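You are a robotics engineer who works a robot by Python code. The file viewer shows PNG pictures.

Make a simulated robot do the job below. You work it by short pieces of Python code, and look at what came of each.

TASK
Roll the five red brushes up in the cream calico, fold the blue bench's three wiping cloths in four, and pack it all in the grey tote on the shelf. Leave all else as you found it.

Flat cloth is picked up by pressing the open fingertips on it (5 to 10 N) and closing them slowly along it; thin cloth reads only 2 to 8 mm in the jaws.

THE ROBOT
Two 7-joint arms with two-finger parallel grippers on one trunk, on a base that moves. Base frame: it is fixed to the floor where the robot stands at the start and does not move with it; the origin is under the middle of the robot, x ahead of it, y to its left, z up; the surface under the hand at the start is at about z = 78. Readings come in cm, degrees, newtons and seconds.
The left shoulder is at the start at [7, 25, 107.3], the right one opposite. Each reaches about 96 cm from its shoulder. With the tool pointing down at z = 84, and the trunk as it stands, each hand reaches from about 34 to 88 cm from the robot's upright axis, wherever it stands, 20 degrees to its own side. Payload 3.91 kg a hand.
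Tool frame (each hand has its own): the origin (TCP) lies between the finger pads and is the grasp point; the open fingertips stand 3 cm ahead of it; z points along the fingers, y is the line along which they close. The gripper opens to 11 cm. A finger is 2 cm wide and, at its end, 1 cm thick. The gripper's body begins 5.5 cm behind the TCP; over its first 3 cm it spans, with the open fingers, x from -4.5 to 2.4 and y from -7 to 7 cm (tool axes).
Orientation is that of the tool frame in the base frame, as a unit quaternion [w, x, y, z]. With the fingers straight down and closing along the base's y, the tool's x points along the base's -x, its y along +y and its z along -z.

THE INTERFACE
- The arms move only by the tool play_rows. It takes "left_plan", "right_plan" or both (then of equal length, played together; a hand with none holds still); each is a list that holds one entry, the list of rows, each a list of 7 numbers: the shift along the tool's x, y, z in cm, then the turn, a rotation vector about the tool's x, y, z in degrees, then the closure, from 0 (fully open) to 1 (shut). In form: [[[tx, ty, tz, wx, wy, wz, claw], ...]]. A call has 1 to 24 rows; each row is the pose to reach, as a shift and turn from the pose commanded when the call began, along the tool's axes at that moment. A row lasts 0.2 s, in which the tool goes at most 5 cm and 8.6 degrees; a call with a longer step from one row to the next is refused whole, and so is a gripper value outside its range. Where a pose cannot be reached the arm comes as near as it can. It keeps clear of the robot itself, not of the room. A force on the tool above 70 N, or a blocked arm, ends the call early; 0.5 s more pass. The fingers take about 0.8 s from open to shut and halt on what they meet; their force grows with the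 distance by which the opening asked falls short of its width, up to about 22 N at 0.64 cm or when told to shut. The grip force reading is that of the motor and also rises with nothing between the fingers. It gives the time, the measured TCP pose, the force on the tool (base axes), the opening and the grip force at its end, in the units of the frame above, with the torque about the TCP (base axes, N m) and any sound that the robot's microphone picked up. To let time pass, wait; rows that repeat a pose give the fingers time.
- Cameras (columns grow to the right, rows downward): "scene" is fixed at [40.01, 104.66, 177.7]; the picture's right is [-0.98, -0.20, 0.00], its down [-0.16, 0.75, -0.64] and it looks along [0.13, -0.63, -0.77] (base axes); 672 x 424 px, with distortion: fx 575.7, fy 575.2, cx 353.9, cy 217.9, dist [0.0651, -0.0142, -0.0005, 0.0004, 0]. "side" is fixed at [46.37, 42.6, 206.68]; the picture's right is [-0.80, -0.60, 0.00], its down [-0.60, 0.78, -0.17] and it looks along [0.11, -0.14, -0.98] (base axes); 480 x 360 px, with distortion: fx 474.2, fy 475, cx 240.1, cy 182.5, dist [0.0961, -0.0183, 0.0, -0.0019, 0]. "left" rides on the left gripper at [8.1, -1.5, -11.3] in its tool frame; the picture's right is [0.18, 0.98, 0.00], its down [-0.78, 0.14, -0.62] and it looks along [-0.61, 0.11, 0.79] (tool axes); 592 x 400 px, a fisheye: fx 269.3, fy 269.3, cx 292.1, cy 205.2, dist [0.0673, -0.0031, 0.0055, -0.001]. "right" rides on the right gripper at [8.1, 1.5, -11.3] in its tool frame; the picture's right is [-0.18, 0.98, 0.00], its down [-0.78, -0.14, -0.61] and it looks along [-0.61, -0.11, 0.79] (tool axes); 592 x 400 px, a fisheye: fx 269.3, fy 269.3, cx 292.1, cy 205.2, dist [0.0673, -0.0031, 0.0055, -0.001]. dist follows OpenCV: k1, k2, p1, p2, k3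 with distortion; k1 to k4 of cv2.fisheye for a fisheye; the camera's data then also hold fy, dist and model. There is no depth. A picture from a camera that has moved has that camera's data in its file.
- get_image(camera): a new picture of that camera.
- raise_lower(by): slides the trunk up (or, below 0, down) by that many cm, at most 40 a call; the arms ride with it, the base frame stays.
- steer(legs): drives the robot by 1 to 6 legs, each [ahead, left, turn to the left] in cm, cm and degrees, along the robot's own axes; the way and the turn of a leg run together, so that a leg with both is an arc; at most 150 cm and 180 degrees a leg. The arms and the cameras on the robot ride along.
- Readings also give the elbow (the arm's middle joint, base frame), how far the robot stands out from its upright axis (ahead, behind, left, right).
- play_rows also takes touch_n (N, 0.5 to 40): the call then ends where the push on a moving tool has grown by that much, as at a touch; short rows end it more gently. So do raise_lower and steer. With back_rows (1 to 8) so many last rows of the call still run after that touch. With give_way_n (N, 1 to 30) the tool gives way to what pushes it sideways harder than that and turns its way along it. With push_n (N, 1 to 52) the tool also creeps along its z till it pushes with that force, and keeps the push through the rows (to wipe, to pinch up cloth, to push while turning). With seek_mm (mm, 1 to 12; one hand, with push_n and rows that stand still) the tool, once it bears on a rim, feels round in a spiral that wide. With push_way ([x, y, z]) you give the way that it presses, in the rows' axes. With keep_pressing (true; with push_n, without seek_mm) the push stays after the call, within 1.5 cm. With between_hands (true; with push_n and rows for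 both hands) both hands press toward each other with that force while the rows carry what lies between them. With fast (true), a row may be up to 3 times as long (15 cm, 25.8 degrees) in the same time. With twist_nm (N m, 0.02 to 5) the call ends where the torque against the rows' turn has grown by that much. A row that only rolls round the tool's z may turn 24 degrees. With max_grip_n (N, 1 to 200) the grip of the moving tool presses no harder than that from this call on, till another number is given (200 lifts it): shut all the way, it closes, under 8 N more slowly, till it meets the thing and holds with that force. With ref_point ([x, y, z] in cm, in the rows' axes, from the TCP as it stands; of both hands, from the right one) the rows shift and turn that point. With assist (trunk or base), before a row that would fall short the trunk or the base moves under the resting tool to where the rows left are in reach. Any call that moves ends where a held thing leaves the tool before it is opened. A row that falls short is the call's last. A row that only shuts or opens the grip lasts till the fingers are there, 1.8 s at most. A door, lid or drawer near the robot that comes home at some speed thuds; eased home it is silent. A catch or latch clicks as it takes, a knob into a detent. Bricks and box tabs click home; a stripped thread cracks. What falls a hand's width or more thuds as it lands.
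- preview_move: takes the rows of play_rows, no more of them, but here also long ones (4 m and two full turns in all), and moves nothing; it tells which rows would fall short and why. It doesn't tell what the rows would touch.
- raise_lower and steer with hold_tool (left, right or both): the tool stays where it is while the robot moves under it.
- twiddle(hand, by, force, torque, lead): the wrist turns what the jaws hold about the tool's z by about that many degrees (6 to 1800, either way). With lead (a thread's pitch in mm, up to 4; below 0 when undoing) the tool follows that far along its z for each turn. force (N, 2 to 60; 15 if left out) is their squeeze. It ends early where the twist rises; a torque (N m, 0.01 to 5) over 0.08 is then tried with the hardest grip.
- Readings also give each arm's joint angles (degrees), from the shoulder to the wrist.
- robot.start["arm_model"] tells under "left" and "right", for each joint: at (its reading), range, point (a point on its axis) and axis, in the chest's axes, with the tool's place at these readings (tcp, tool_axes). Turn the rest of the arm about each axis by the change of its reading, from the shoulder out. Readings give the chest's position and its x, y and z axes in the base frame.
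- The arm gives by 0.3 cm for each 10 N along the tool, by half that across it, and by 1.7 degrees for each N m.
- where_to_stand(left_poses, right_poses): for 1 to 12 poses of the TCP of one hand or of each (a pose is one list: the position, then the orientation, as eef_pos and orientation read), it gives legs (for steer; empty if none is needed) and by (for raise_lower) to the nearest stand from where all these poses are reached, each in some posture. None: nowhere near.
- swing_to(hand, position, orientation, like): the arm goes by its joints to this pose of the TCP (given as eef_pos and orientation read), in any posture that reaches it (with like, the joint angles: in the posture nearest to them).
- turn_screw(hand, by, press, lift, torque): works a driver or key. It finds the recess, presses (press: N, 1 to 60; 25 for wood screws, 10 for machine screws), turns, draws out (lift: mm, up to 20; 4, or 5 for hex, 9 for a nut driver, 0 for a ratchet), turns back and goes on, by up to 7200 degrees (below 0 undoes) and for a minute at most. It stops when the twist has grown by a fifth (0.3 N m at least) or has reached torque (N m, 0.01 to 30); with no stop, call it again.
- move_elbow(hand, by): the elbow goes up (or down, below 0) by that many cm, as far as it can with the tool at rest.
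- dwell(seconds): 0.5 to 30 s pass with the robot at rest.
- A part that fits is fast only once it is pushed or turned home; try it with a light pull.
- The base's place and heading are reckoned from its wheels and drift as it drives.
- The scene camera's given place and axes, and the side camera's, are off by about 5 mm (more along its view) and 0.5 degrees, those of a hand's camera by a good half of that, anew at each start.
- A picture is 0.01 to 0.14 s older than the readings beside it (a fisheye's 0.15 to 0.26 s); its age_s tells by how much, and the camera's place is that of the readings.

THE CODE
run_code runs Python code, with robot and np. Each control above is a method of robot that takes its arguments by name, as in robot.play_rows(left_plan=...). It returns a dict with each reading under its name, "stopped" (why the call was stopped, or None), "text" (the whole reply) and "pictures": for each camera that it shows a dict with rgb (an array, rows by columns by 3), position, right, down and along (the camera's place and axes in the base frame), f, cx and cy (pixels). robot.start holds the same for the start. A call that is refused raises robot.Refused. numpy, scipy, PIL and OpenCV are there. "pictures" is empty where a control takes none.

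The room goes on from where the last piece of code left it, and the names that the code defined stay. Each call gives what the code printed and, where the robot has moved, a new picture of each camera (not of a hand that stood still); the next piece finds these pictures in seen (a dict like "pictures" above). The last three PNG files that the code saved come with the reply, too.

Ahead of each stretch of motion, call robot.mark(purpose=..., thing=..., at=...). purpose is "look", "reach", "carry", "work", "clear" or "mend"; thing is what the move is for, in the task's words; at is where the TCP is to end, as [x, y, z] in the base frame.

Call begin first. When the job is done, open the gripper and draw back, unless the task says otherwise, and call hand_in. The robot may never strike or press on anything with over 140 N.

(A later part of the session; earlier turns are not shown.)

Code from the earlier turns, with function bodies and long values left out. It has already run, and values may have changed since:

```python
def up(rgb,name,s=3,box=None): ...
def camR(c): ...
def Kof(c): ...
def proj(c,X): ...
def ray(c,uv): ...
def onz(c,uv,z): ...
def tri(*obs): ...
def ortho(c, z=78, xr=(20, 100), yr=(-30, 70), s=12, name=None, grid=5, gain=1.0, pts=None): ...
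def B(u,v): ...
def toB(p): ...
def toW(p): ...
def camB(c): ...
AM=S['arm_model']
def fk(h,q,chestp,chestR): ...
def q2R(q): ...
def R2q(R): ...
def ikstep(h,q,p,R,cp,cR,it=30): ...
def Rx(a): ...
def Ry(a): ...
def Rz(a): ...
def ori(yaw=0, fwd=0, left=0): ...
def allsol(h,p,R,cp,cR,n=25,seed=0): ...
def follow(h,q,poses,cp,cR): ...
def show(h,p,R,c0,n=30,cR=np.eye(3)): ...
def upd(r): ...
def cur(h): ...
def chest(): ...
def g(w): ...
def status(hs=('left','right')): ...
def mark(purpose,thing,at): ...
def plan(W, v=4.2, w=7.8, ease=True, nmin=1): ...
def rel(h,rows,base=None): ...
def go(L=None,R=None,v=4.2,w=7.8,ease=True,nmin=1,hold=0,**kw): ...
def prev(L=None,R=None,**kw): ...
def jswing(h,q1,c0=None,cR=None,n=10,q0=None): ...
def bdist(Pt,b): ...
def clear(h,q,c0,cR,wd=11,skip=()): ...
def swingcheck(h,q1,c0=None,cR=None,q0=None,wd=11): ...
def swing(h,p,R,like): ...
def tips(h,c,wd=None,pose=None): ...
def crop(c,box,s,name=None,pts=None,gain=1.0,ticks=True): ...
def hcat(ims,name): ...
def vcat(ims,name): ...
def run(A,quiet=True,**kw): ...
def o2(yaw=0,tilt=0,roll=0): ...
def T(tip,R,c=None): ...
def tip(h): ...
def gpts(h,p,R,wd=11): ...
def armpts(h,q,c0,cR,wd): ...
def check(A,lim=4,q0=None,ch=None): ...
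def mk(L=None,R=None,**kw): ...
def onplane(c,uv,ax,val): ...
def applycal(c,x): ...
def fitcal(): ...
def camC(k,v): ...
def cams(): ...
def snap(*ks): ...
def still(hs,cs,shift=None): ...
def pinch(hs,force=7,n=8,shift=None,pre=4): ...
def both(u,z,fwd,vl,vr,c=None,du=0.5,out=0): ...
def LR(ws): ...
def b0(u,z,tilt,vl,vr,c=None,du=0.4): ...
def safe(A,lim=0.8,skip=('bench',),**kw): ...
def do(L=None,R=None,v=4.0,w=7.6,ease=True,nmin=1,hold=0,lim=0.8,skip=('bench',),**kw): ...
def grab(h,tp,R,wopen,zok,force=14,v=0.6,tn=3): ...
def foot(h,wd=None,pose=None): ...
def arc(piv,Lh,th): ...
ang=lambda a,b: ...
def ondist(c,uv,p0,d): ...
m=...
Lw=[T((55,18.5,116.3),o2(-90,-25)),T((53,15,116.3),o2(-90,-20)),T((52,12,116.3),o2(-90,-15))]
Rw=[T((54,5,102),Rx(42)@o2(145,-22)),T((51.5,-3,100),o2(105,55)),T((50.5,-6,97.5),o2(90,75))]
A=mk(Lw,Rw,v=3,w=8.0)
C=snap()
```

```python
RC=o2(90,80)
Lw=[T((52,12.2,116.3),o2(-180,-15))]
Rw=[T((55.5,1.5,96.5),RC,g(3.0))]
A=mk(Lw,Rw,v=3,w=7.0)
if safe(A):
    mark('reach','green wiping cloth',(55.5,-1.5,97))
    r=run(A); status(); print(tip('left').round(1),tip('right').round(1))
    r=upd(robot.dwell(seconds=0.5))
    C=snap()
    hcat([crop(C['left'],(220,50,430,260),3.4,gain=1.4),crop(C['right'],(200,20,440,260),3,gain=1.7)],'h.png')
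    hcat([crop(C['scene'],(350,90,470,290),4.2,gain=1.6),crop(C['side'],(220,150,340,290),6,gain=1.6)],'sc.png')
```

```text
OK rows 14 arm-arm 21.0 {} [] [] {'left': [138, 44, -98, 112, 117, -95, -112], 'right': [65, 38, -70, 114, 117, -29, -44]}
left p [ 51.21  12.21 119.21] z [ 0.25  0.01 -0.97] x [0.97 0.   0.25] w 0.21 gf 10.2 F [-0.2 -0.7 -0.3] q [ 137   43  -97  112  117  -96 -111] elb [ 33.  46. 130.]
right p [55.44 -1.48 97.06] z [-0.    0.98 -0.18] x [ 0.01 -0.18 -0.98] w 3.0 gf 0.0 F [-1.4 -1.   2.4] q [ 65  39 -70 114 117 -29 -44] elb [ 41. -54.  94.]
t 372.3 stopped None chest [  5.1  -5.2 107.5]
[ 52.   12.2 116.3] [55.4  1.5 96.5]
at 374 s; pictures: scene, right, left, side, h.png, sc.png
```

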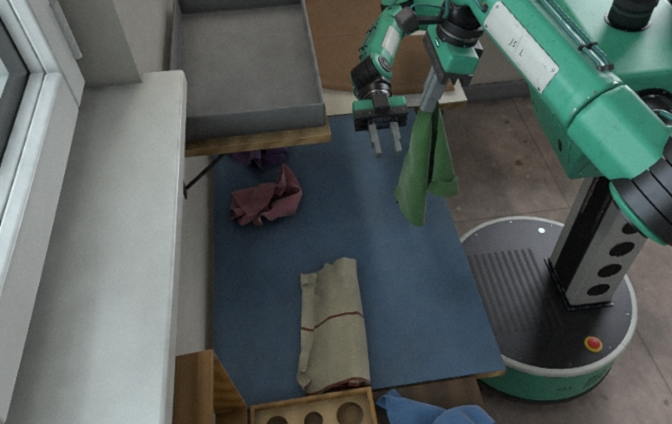

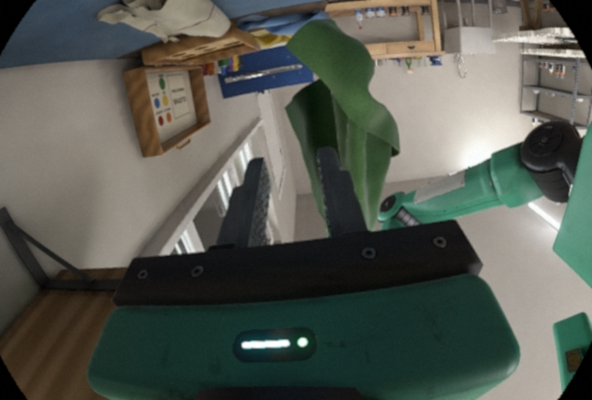

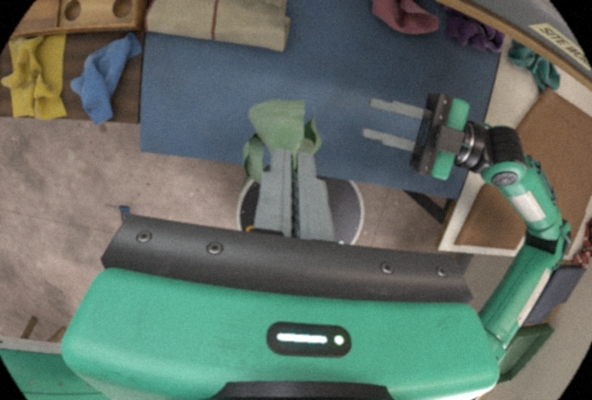

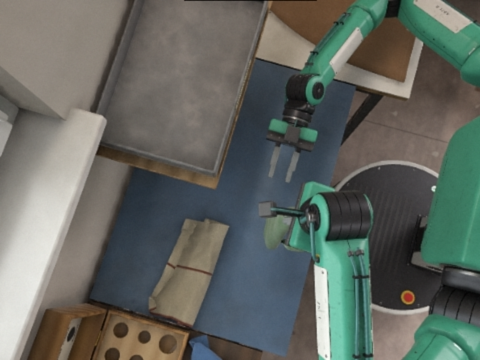

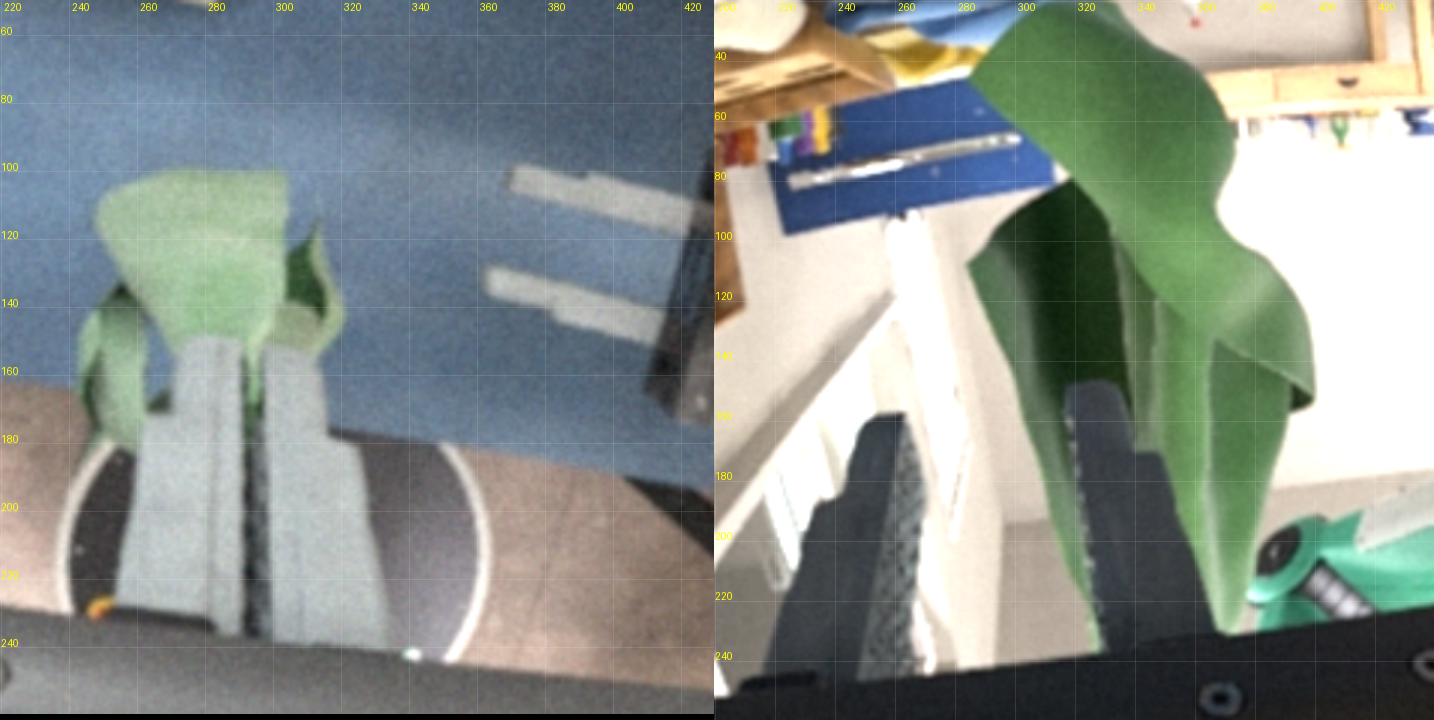

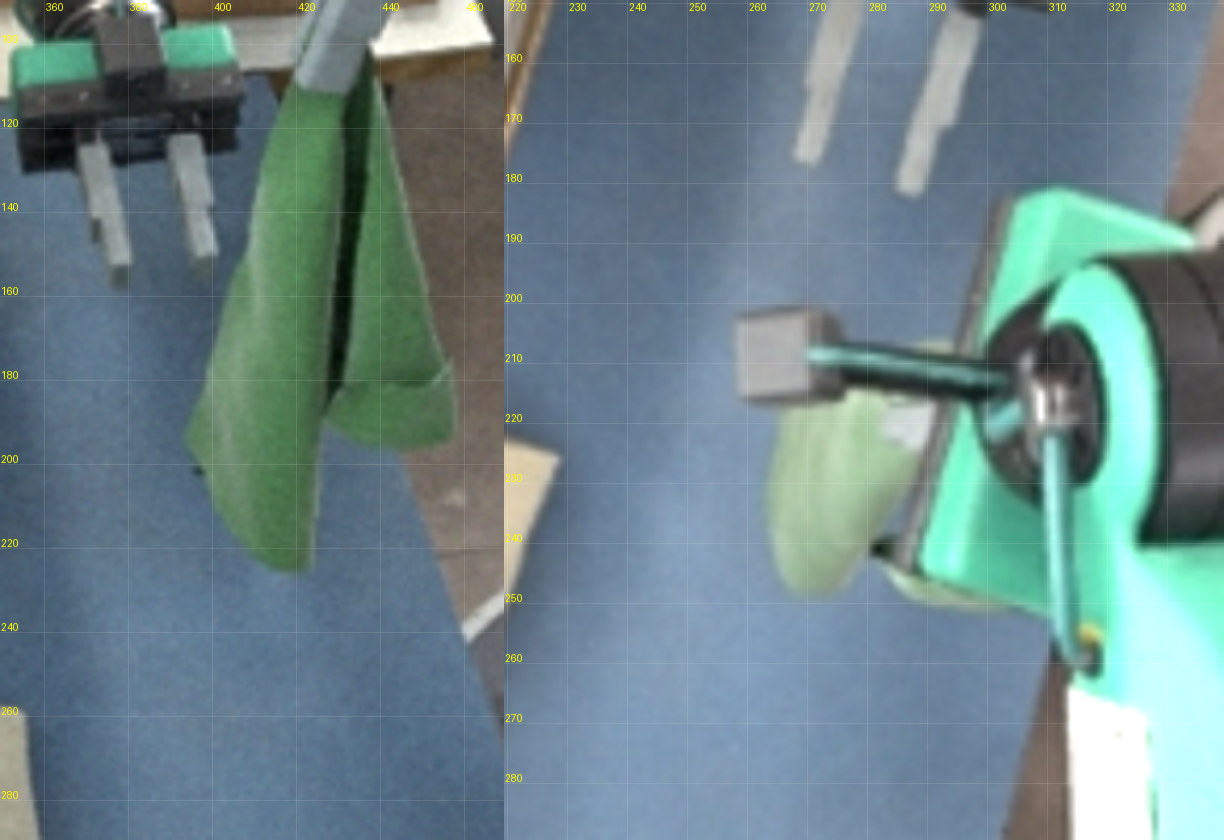

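```python
X=tri((C['left'],(304,101)),(C['right'],(285,108))); print(X)
print(tri((C['left'],(280,99)),(C['right'],(293,97))))
X=X[0]
r=do(None,[T((X[0],X[1]-2.5,X[2]+1.3),RC,g(2.6)),T((X[0],X[1]+2.3,X[2]+1.1),RC)],v=1.8)
status(['right']); print(tip('right').round(1))
C=snap()
hcat([crop(C['left'],(240,60,380,180),5,gain=1.4),crop(C['right'],(220,90,370,210),5,gain=1.7)],'h.png');
```

```text
(array([55.8 , 10.42, 93.99]), [0.07, 0.07])
(array([55.27, 13.72, 93.42]), [0.14, 0.14])
OK rows 8 arm-arm 17.4 {} [] [] {'right': [71, 24, -80, 105, 107, -20, -34]}
right p [55.88  9.87 95.62] z [-0.    0.99 -0.17] x [-0.   -0.17 -0.99] w 2.71 gf 0.1 F [-1.8 -1.1  2.5] q [ 71  24 -81 106 108 -18 -34] elb [ 47. -45.  96.]
t 375.8 stopped None chest [  5.1  -5.2 107.6]
[55.9 12.8 95.1]
at 376 s; pictures: scene, right, side, h.png
```

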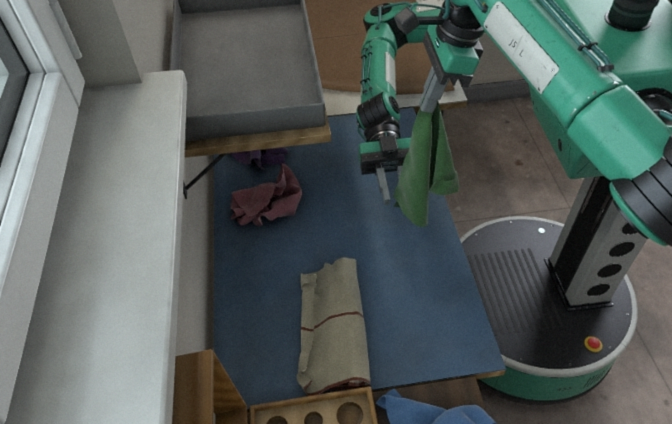

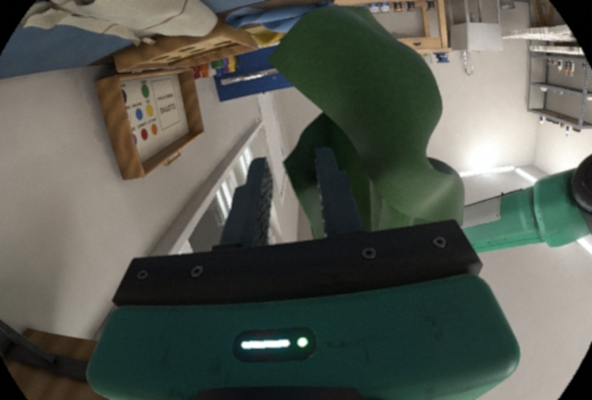

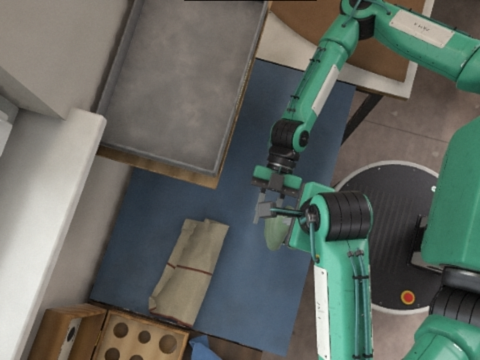

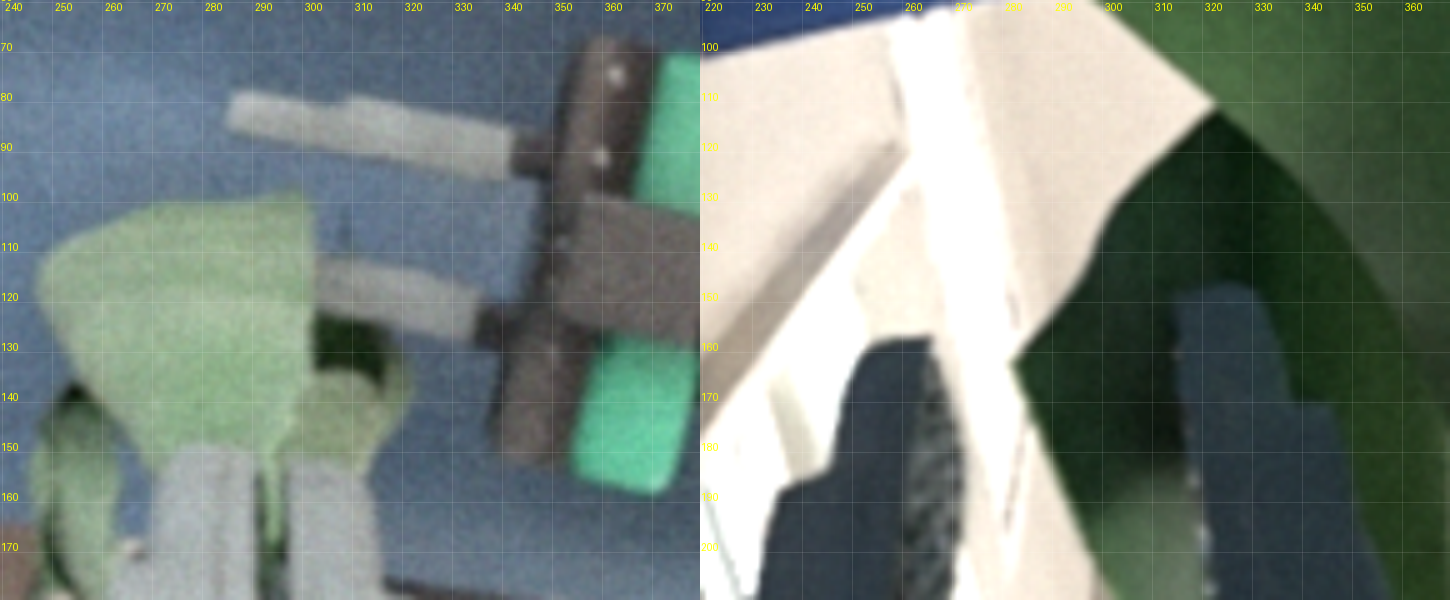

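```python
r=go(None,[T((55.85,13.0,95.0),RC,1.0)],ease=False,nmin=3,hold=3)
status()
print(AM['left']['range'])
def swingpath(m1,dist,yawL,tiltL,tiltR,ang=90,n=4):
    Lw=[];Rw=[]
    m0=(tip('left')+tip('right'))/2; d0=tip('left')-tip('right'); d0/=np.linalg.norm(d0)
    d1=np.array([np.cos(np.radians(ang)),np.sin(np.radians(ang)),0])
    for s in np.linspace(0,1,n+1)[1:]:
        m=m0+(m1-m0)*s; d=d0*np.cos(s*np.pi/2)+d1*np.sin(s*np.pi/2); d*=dist/np.linalg.norm(d)
        Lw.append(T(m+d/2,o2(-180+(yawL+180)*min(1,1.4*s),-15+(tiltL+15)*s)))
        Rw.append(T(m-d/2,o2(90+(ang-90)*s,80+(tiltR-80)*s)))
    return Lw,Rw
for yl,tl in [(-270,-85),(-270,-60),(-250,-80),(-235,-75)]:
    Lw,Rw=swingpath(np.array([56,15,106.]),21,yl,tl,-5); A=mk(Lw,Rw,v=4,w=8); print(yl,tl); safe(A)
```

```text
left p [ 51.24  12.29 119.18] z [ 0.25  0.01 -0.97] x [0.97 0.   0.25] w 0.21 gf 10.1 F [ 0.1 -0.1 -0.3] q [ 137   44  -97  112  117  -96 -111] elb [ 33.  46. 130.]
right p [55.88 10.   95.53] z [ 0.    0.98 -0.17] x [ 0.   -0.17 -0.98] w 0.21 gf 13.1 F [-1.4 -1.   2.6] q [ 72  24 -82 106 107 -18 -34] elb [ 47. -45.  96.]
t 377.5 stopped None chest [  5.1  -5.2 107.6]
[[-66.0, 170.0], [-23.0, 147.0], [-147.0, 147.0], [2.0, 144.0], [-164.0, 164.0], [-115.0, 115.0], [-172.0, 172.0]]
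-270 -85
NOT OK rows 17 arm-arm 15.6 {('left', 'bench'): (-3.6, 16, 30)} [('left', 'ik', 8, 0.9, [59, 38, 1, 120, 95, -115, -172]), ('left', 'ik', 9, 3.3, [56, 35, 6, 119, 98, -115, -172])] [('left', 'ik', 16, 12.1, [44, 10, 35, 105, 111, -115, -172])] {'left': [44, 10, 35, 105, 111, -115, -172], 'right': [121, 1, -99, 81, 121, -93, -13]}
-270 -60
NOT OK rows 16 arm-arm 13.3 {('left', 'bench'): (0.7, 15, 30)} [('left', 'ik', 8, 2.0, [66, 44, -10, 116, 101, -115, -172]), ('left', 'ik', 9, 4.5, [62, 42, -5, 114, 103, -115, -172])] [('left', 'ik', 15, 12.9, [47, 27, 17, 106, 109, -115, -172])] {'left': [47, 27, 17, 106, 109, -115, -172], 'right': [121, 1, -99, 81, 121, -93, -13]}
-250 -80
NOT OK rows 15 arm-arm 15.7 {('left', 'bench'): (-3.0, 14, 30)} [('left', 'ik', 8, 0.9, [54, 36, 7, 123, 91, -115, -172]), ('left', 'ik', 9, 3.3, [51, 33, 13, 121, 93, -115, -172])] [('left', 'ik', 14, 10.3, [40, 15, 34, 118, 95, -115, -172])] {'left': [40, 15, 34, 118, 95, -115, -172], 'right': [122, 1, -99, 81, 121, -93, -13]}
-235 -75
NOT OK rows 13 arm-arm 16.6 {} [('left', 'ik', 8, 4.5, [47, 39, 14, 126, 86, -107, -172]), ('left', 'ik', 9, 8.6, [44, 39, 14, 126, 86, -107, -172])] [('left', 'ik', 12, 13.1, [36, 39, 18, 129, 86, -107, -172])] {'left': [36, 39, 18, 129, 86, -107, -172], 'right': [122, 1, -99, 81, 121, -93, -13]}
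at 378 s; pictures: scene, right, side
```

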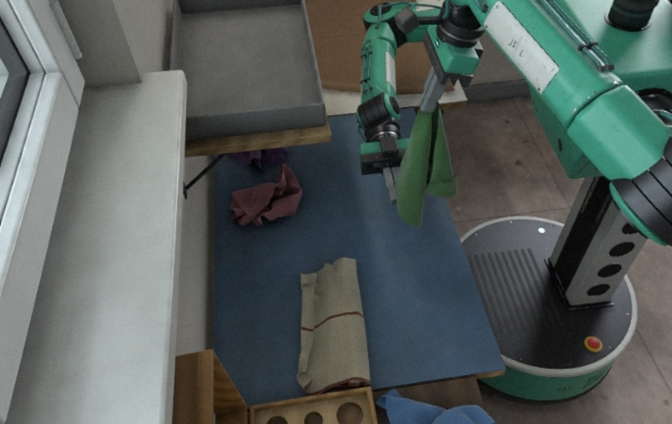

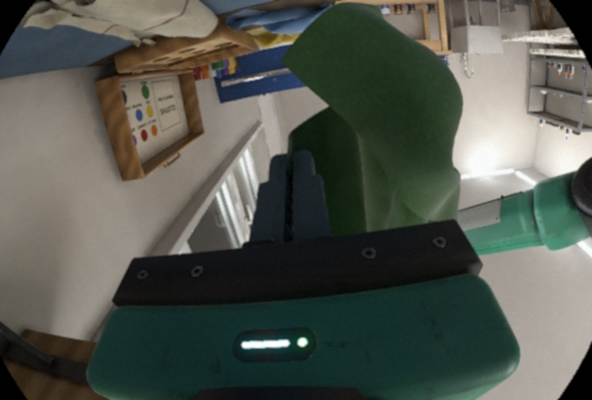

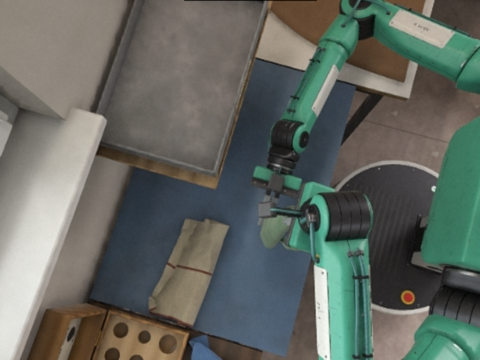

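```python
Lw=[];Rw=[]
m0=(tip('left')+tip('right'))/2; d0=tip('left')-tip('right'); print(np.linalg.norm(d0)); d0/=np.linalg.norm(d0); m1=np.array([57,15,105.])
for s in (0.25,0.5,0.75,1.0):
    m=m0+(m1-m0)*s; d=d0*np.cos(s*np.pi/2)+np.array([0,1.,0])*np.sin(s*np.pi/2); d*=(21.2-0.6*s)/np.linalg.norm(d)
    Lw.append(T(m+d/2,Rx(-35*s)@o2(-180,-15-15*s)))
    Rw.append(T(m-d/2,o2(90,80-80*s)))
A=mk(Lw,Rw,v=4,w=7.5)
if safe(A):
    mark('carry','green wiping cloth',m1+[0,0,3])
    r=run(A); status(); print(tip('left').round(1),tip('right').round(1))
    C=snap()
    hcat([crop(C['left'],(180,30,500,290),2.4,gain=1.4),crop(C['right'],(130,0,450,260),2.4,gain=1.3)],'h.png')
    hcat([crop(C['scene'],(320,110,470,320),4,gain=1.6),crop(C['side'],(190,150,330,330),4.6,gain=1.6)],'sc.png')
```

```text
21.629873715172707
OK rows 12 arm-arm 16.2 {} [] [] {'left': [121, 83, -101, 123, 106, -59, -128], 'right': [119, 3, -98, 82, 120, -88, -14]}
left p [ 55.51  26.71 107.07] z [ 0.5  -0.5  -0.71] x [0.87 0.29 0.41] w 0.21 gf 10.2 F [ 0.3 -0.   0.4] q [ 120   82  -99  124  106  -60 -127] elb [ 18.  59. 111.]
right p [ 56.93   4.82 108.11] z [ 0. -0. -1.] x [-0. -1.  0.] w 0.21 gf 13.0 F [ 0.1 -0.   0. ] q [119   4 -97  83 119 -89 -12] elb [ 47. -31. 127.]
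t 382.1 stopped None chest [  5.1  -5.  107.6]
[ 57.   25.2 104.9] [ 56.9   4.8 105.1]
at 384 s; pictures: scene, right, left, side, h.png, sc.png
```

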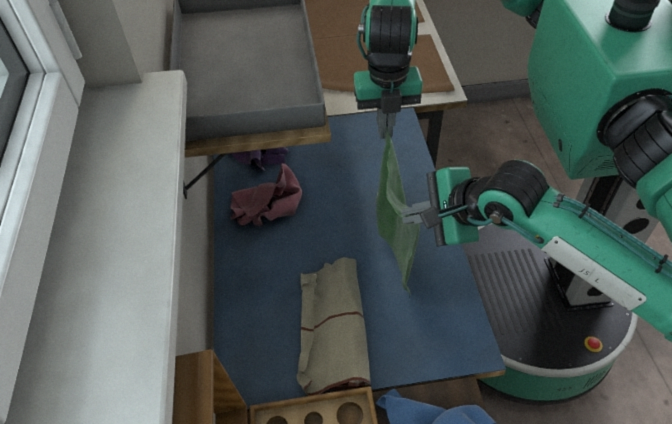

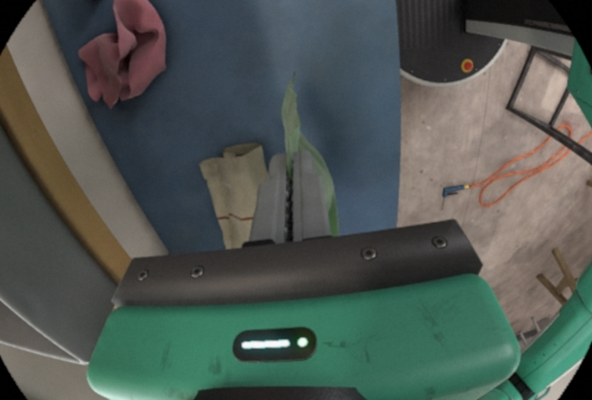

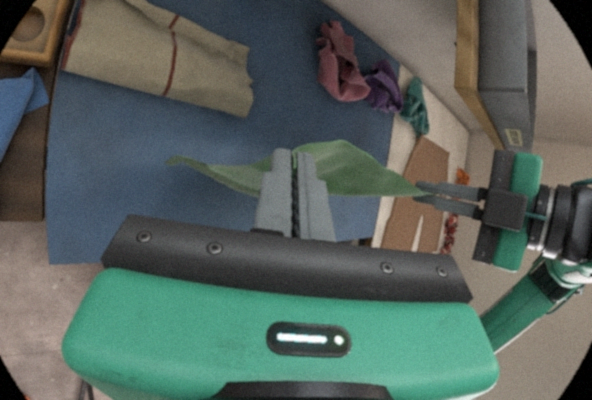

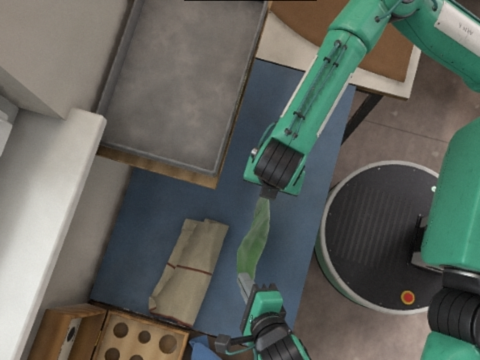

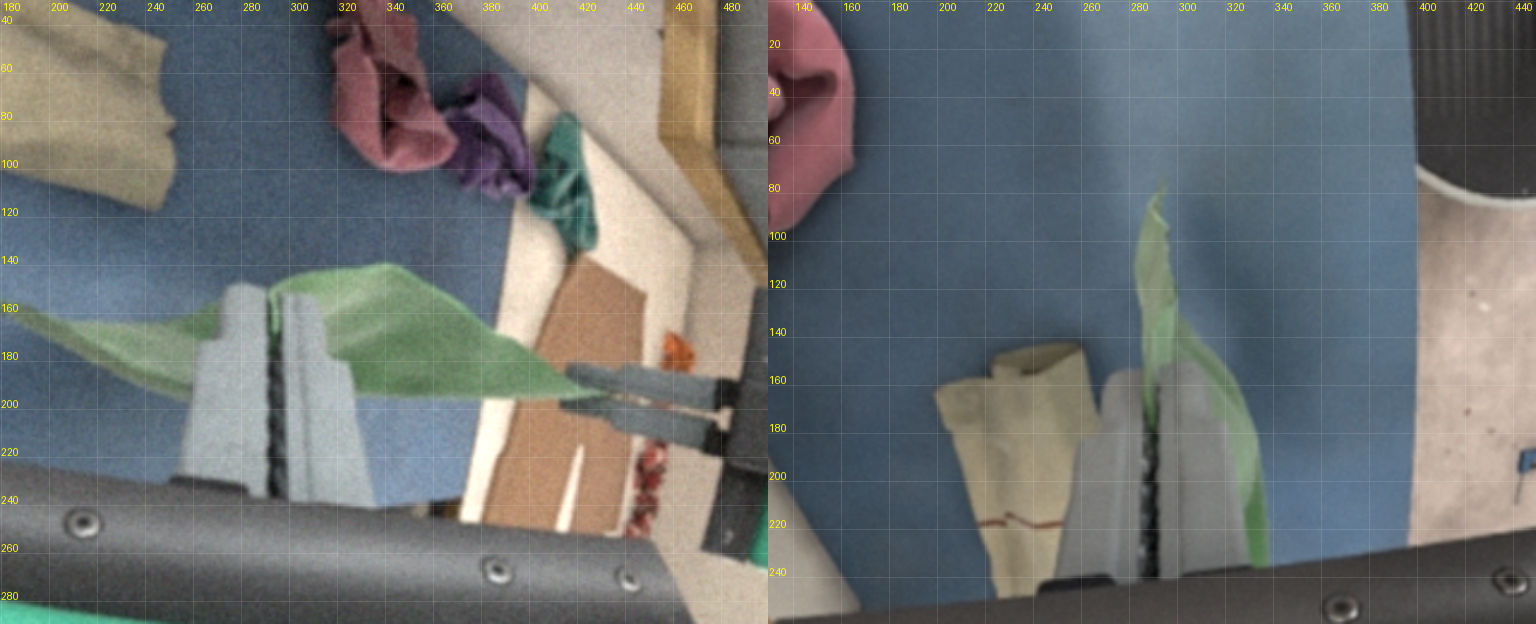

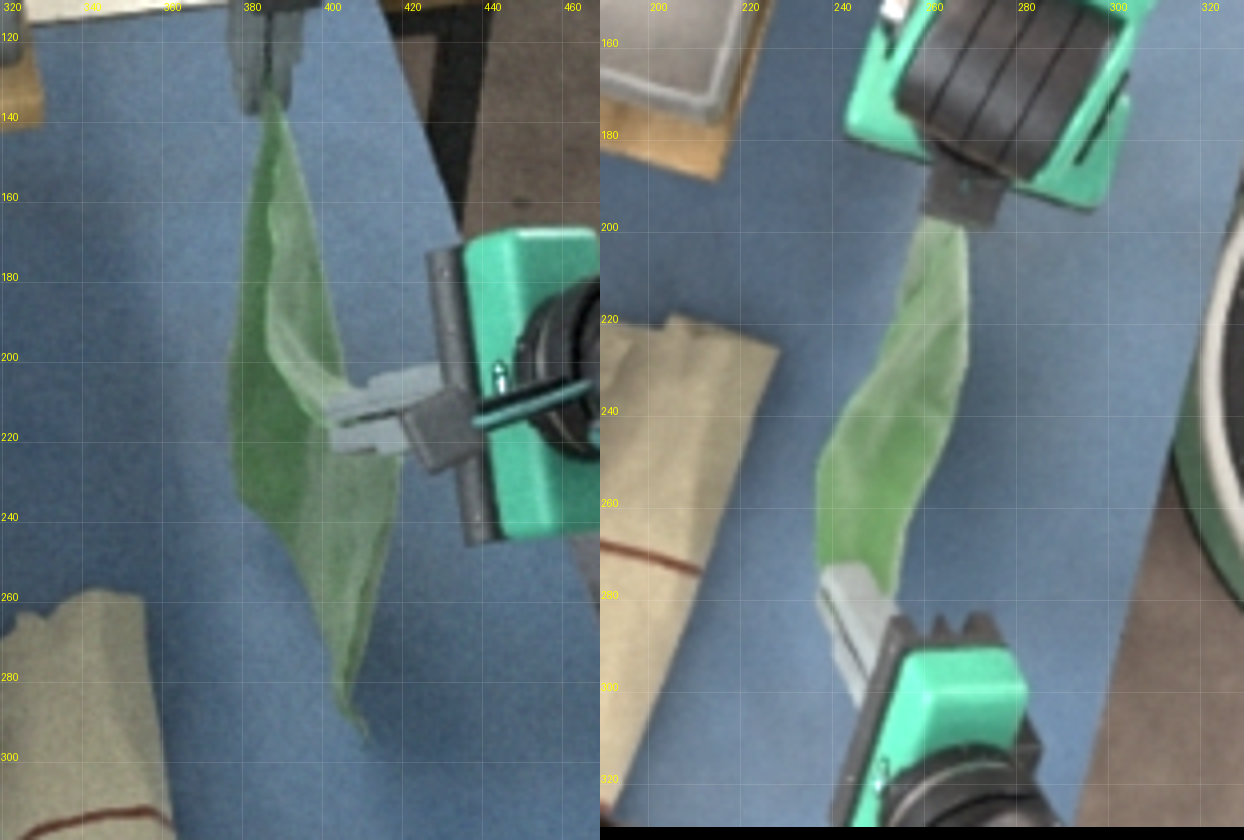

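```python
print('A',tri((C['scene'],(411,294)),(C['left'],(166,161))))
print('B',tri((C['right'],(294,76)),(C['left'],(325,160))), [ (z,onz(C['right'],(294,76),z).round(1),proj(C['scene'],onz(C['right'],(294,76),z)).round(0),proj(C['left'],onz(C['right'],(294,76),z)).round(0)) for z in (80,82,84)])
print('mid',tri((C['scene'],(377,233)),(C['left'],(340,140))))
```

```text
A (array([55.55, 28.09, 85.86]), [0.21, 0.21])
B (array([57.73,  2.96, 86.66]), [1.38, 1.38]) [(80, array([56.5,  4.1, 80. ]), array([382., 218.]), array([292., 170.])), (82, array([56.5,  3.8, 82. ]), array([382., 210.]), array([300., 172.])), (84, array([56.4,  3.4, 84. ]), array([382., 203.]), array([310., 174.]))]
mid (array([ 60.47,  26.27, 106.39]), [2.74, 2.74])
at 384 s; pictures: none, as the robot has not moved
```

```python
def dr(u,z,tl,tr=0,rl=-35,vl=25.3,vr=4.7): return T((u,vl,z-0.3),Rx(rl)@o2(-180,tl)),T((u+0.3,vr,z),Ry(tr)@o2(90,0))
W=[dr(59,102.5,-30),dr(58.5,100.3,-25),dr(53,96,-16),dr(48.5,92,-8),dr(45,88.8,-3)]
L,R=LR(W)
mark('work','fold the green wiping cloth',(45,15,92))
r=do(L,R,v=2.2)
status(); print(tip('left').round(1),tip('right').round(1))
C=snap()
hcat([crop(C['left'],(130,0,450,260),2.4,gain=1.4),crop(C['right'],(130,0,450,260),2.4,gain=1.3)],'h.png')
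hcat([crop(C['scene'],(350,170,500,350),4.5,gain=1.6),ortho(C['side'],78.3,(40,66),(-2,34),22,gain=1.5,grid=2)],'sc.png');
```

```text
OK rows 12 arm-arm 16.1 {('right', 'shelf'): (1.9, 1, 0), ('right', 'tote'): (2.5, 1, 1)} [] [] {'left': [107, 90, -109, 129, 116, -65, -146], 'right': [112, 3, -105, 108, 108, -71, 9]}
left p [44.93 26.9  90.9 ] z [ 0.05 -0.57 -0.82] x [1.   0.03 0.05] w 0.21 gf 9.6 F [ 0.3 -0.   0.4] q [ 104   90 -105  130  115  -65 -146] elb [ 14.  60. 107.]
right p [45.3   4.64 91.8 ] z [ 0.  0. -1.] x [ 0. -1.  0.] w 0.21 gf 12.4 F [ 0.3 -0.   0.1] q [ 112    3 -104  108  108  -71    9] elb [ 49. -31. 122.]
t 387.0 stopped None chest [  5.   -5.1 107.4]
[45.1 25.2 88.4] [45.3  4.6 88.8]
at 387 s; pictures: scene, right, left, side, h.png, sc.png
```

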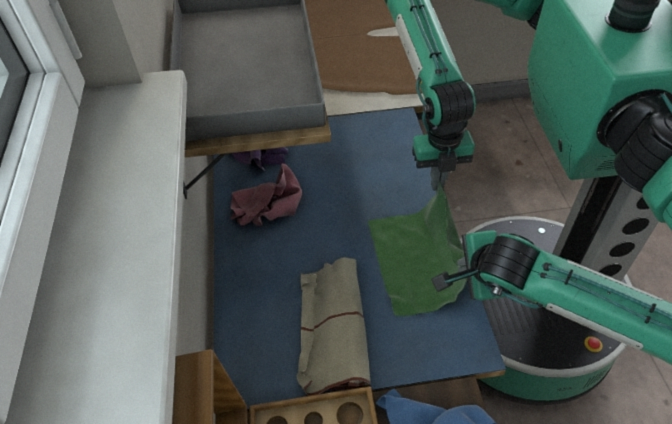

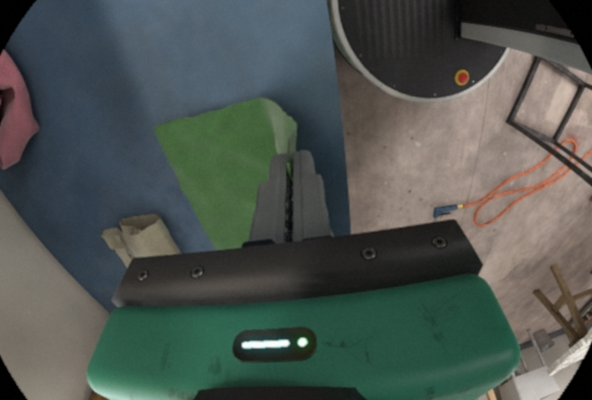

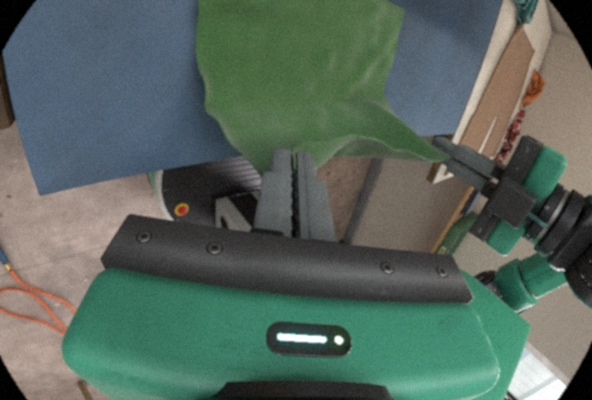

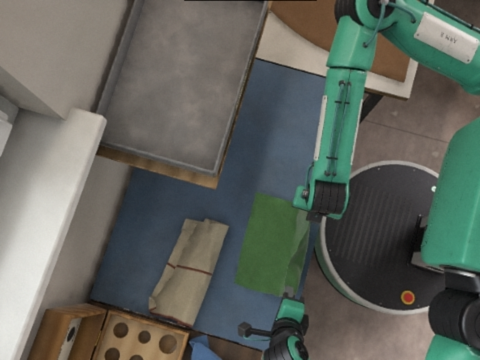

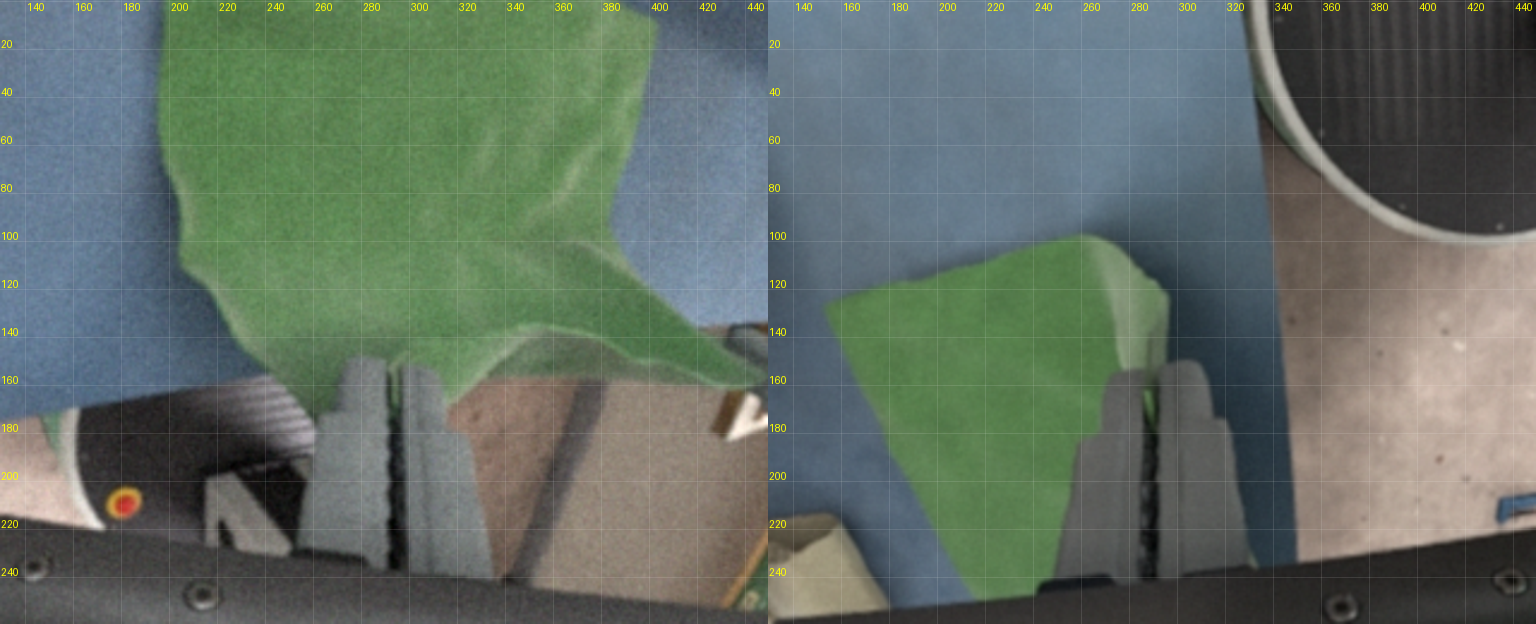

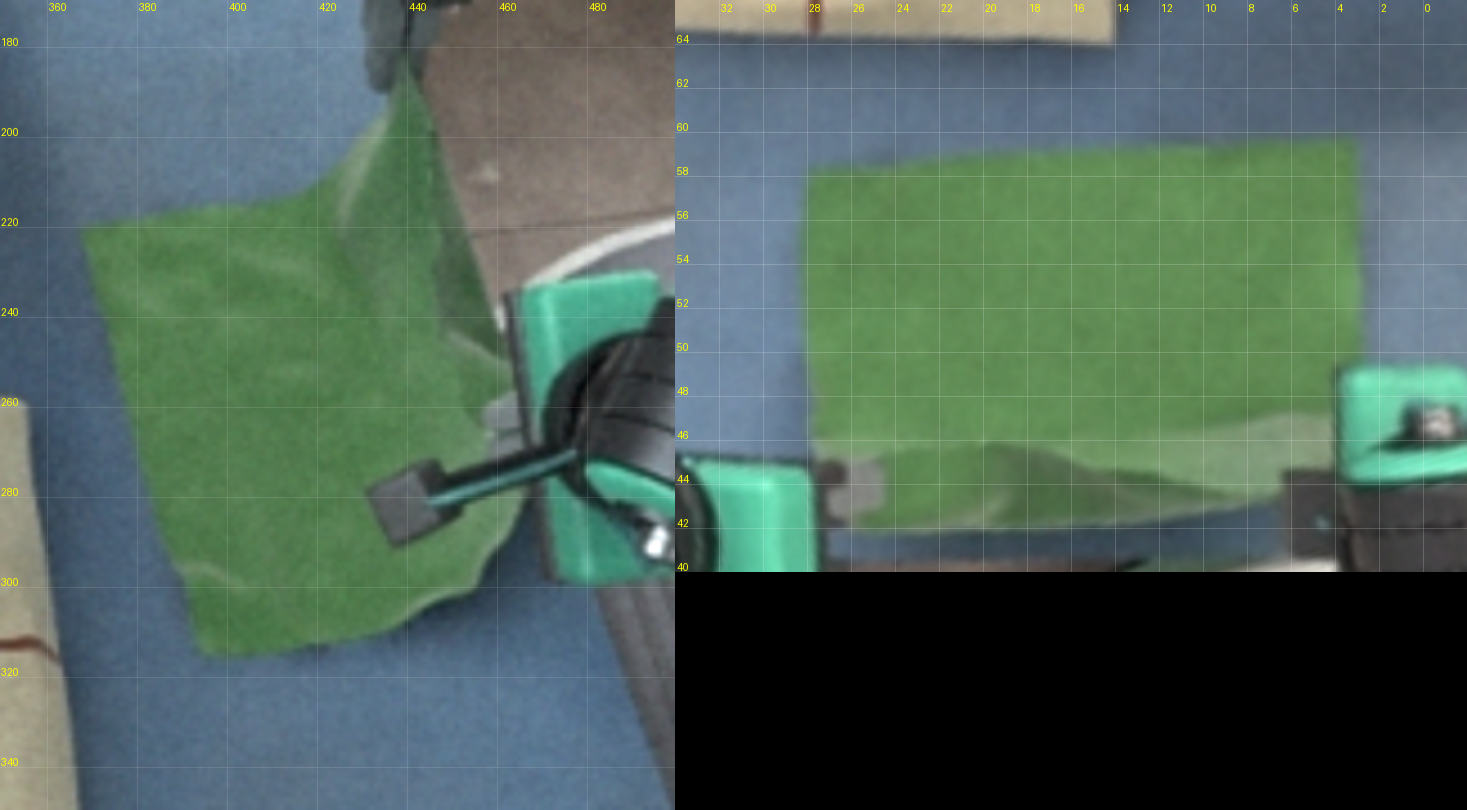

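```python
def dr2(ul,zl,ur,zr,tl,rl,tr,vl=25.9,vr=4.2): return T((ul,vl,zl),Rx(rl)@o2(-180,tl)),T((ur,vr,zr),Ry(tr)@o2(90,0))
W=[dr2(48,87.3,48.4,87.3,-3,-38,8,25.7,4.4),dr2(52,84.8,52.5,84.6,-3,-42,20),dr2(55,82,55.7,82,-1,-45,31),dr2(56.5,79.9,57.3,80.1,0,-45,38)]
L,R=LR(W)
r=do(L,R,v=2.0)
status(); print(tip('left').round(1),tip('right').round(1))
C=snap()
hcat([crop(C['left'],(130,0,450,260),2.4,gain=1.4),crop(C['right'],(130,0,450,260),2.4,gain=1.3)],'h.png')
hcat([crop(C['scene'],(350,170,500,350),4.5,gain=1.6),ortho(C['side'],78.3,(40,66),(-2,34),22,gain=1.5,grid=2)],'sc.png');
```

```text
OK rows 10 arm-arm 16.6 {('right', 'shelf'): (1.5, 6, 30)} [] [] {'left': [89, 74, -107, 103, 133, -57, -171], 'right': [88, -3, -105, 58, 129, -96, -32]}
left p [56.52 28.07 82.  ] z [ 0.   -0.71 -0.7 ] x [ 1.  0. -0.] w 0.21 gf 9.5 F [ 0.7 -0.9  0.2] q [  95   74 -114  104  135  -55 -172] elb [ 25.  58. 108.]
right p [59.22  4.1  82.45] z [-0.61  0.   -0.79] x [-0. -1. -0.] w 0.21 gf 12.4 F [ 0.7  1.2 -0.7] q [  89   -2 -105   60  129  -96  -31] elb [ 51. -27. 106.]
t 390.3 stopped None chest [  5.1  -5.  107.6]
[56.5 25.9 79.9] [57.4  4.1 80.1]
at 390 s; pictures: scene, right, left, side, h.png, sc.png
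```

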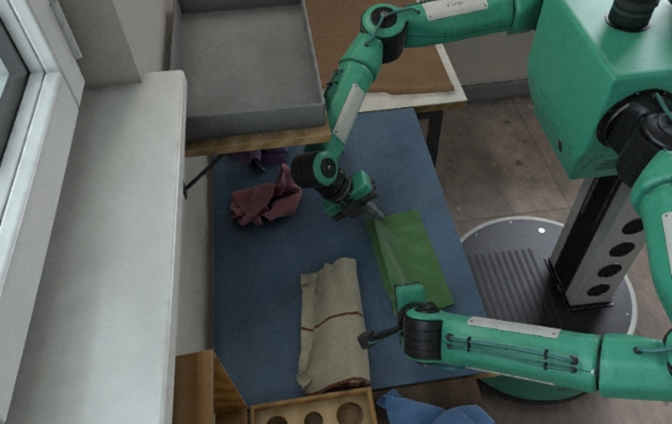

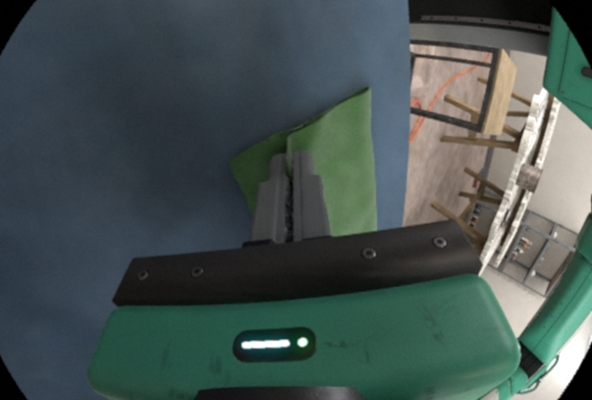

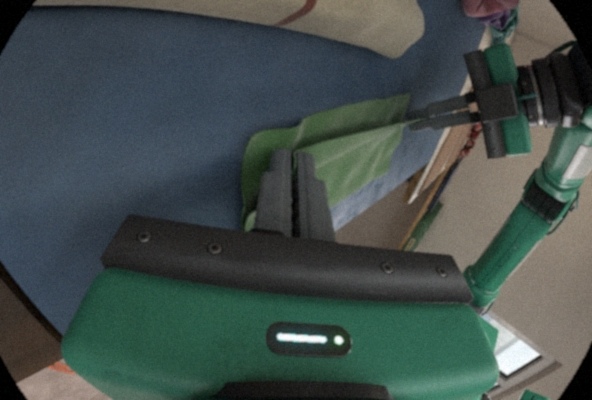

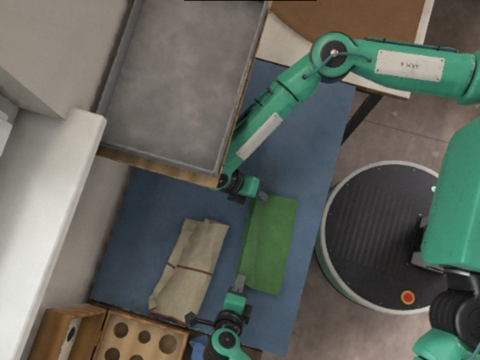

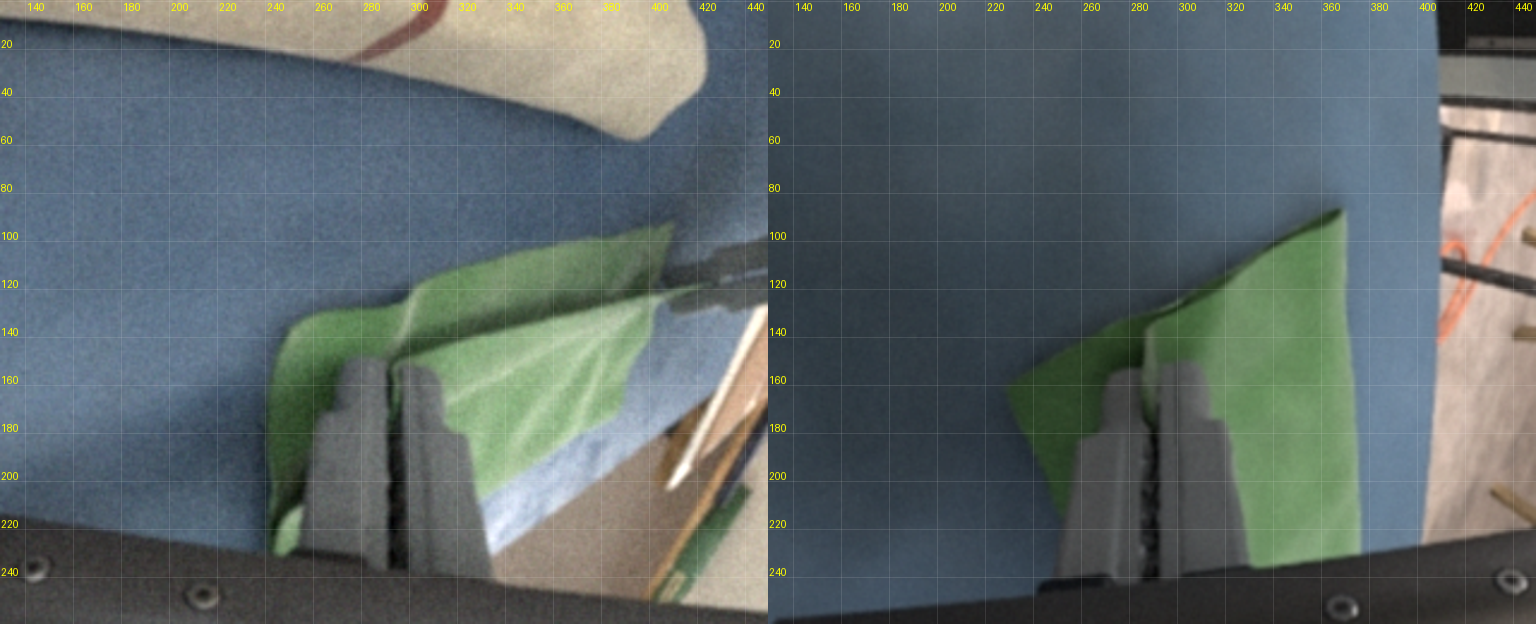

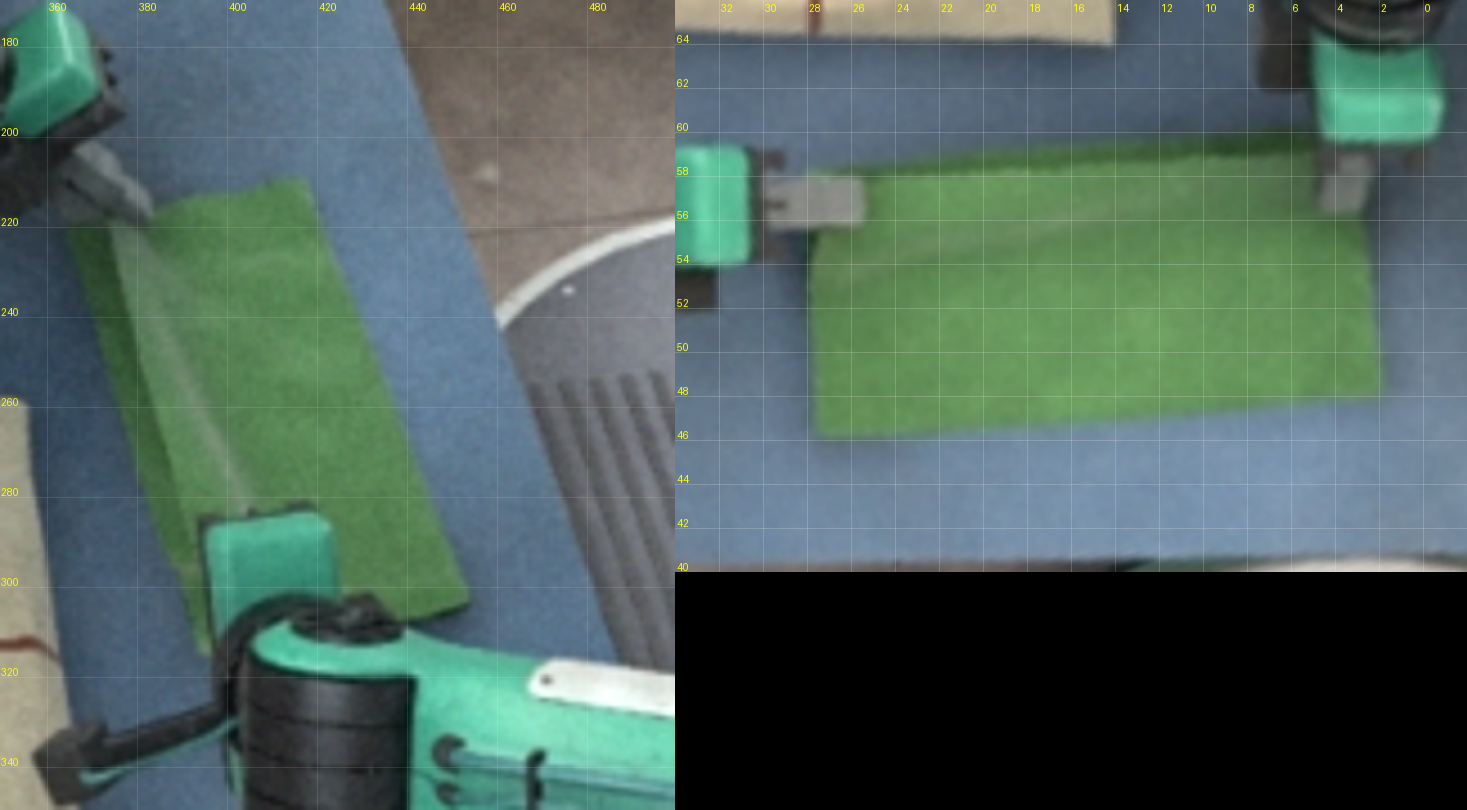

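```python
mark('clear','green wiping cloth',(57,16,85))
r=go([(None,None,g(1.6))],[(None,None,g(1.6))],ease=False)
Lw=[T((56.5,28.2,82.2),Rx(-43)@o2(-178,0)),T((56,27,85),Rx(-25)@o2(-160,0),g(2.5)),T((55,18,86),o2(-125,-10)),T((54.2,9,85),o2(-95,-28),g(4.2))]
Rw=[T((59.3,3.9,82.6),Ry(36)@o2(90,0)),T((61,-3,84),Ry(15)@o2(75,0),g(2.5)),T((64,-15,85),o2(40,20)),T((68,-24,86.5),o2(10,35),g(3.5))]
A=mk(Lw,Rw,v=3.8,w=7.8)
if safe(A):
    mark('reach','green wiping cloth',(54,7,87))
    r=run(A); status()
    C=snap()
    hcat([crop(C['left'],(130,0,450,260),2.4,gain=1.4),crop(C['right'],(130,0,520,260),2.4,gain=1.5)],'h.png')
    hcat([crop(C['scene'],(350,170,500,350),4.5,gain=1.6),ortho(C['side'],78.3,(40,66),(-2,34),22,gain=1.5,grid=2)],'sc.png');
```

```text
NOT OK rows 16 arm-arm 13.8 {('right', 'shelf'): (-1.7, 5, 30), ('right', 'tote'): (0.9, 5, 30), ('right', 'brL2'): (2.3, 1, 30)} [] [] {'left': [130, 4, -141, 112, 114, -66, -17], 'right': [112, 44, -122, 116, 61, -53, 74]}
at 391 s; pictures: scene, right, left, side
```

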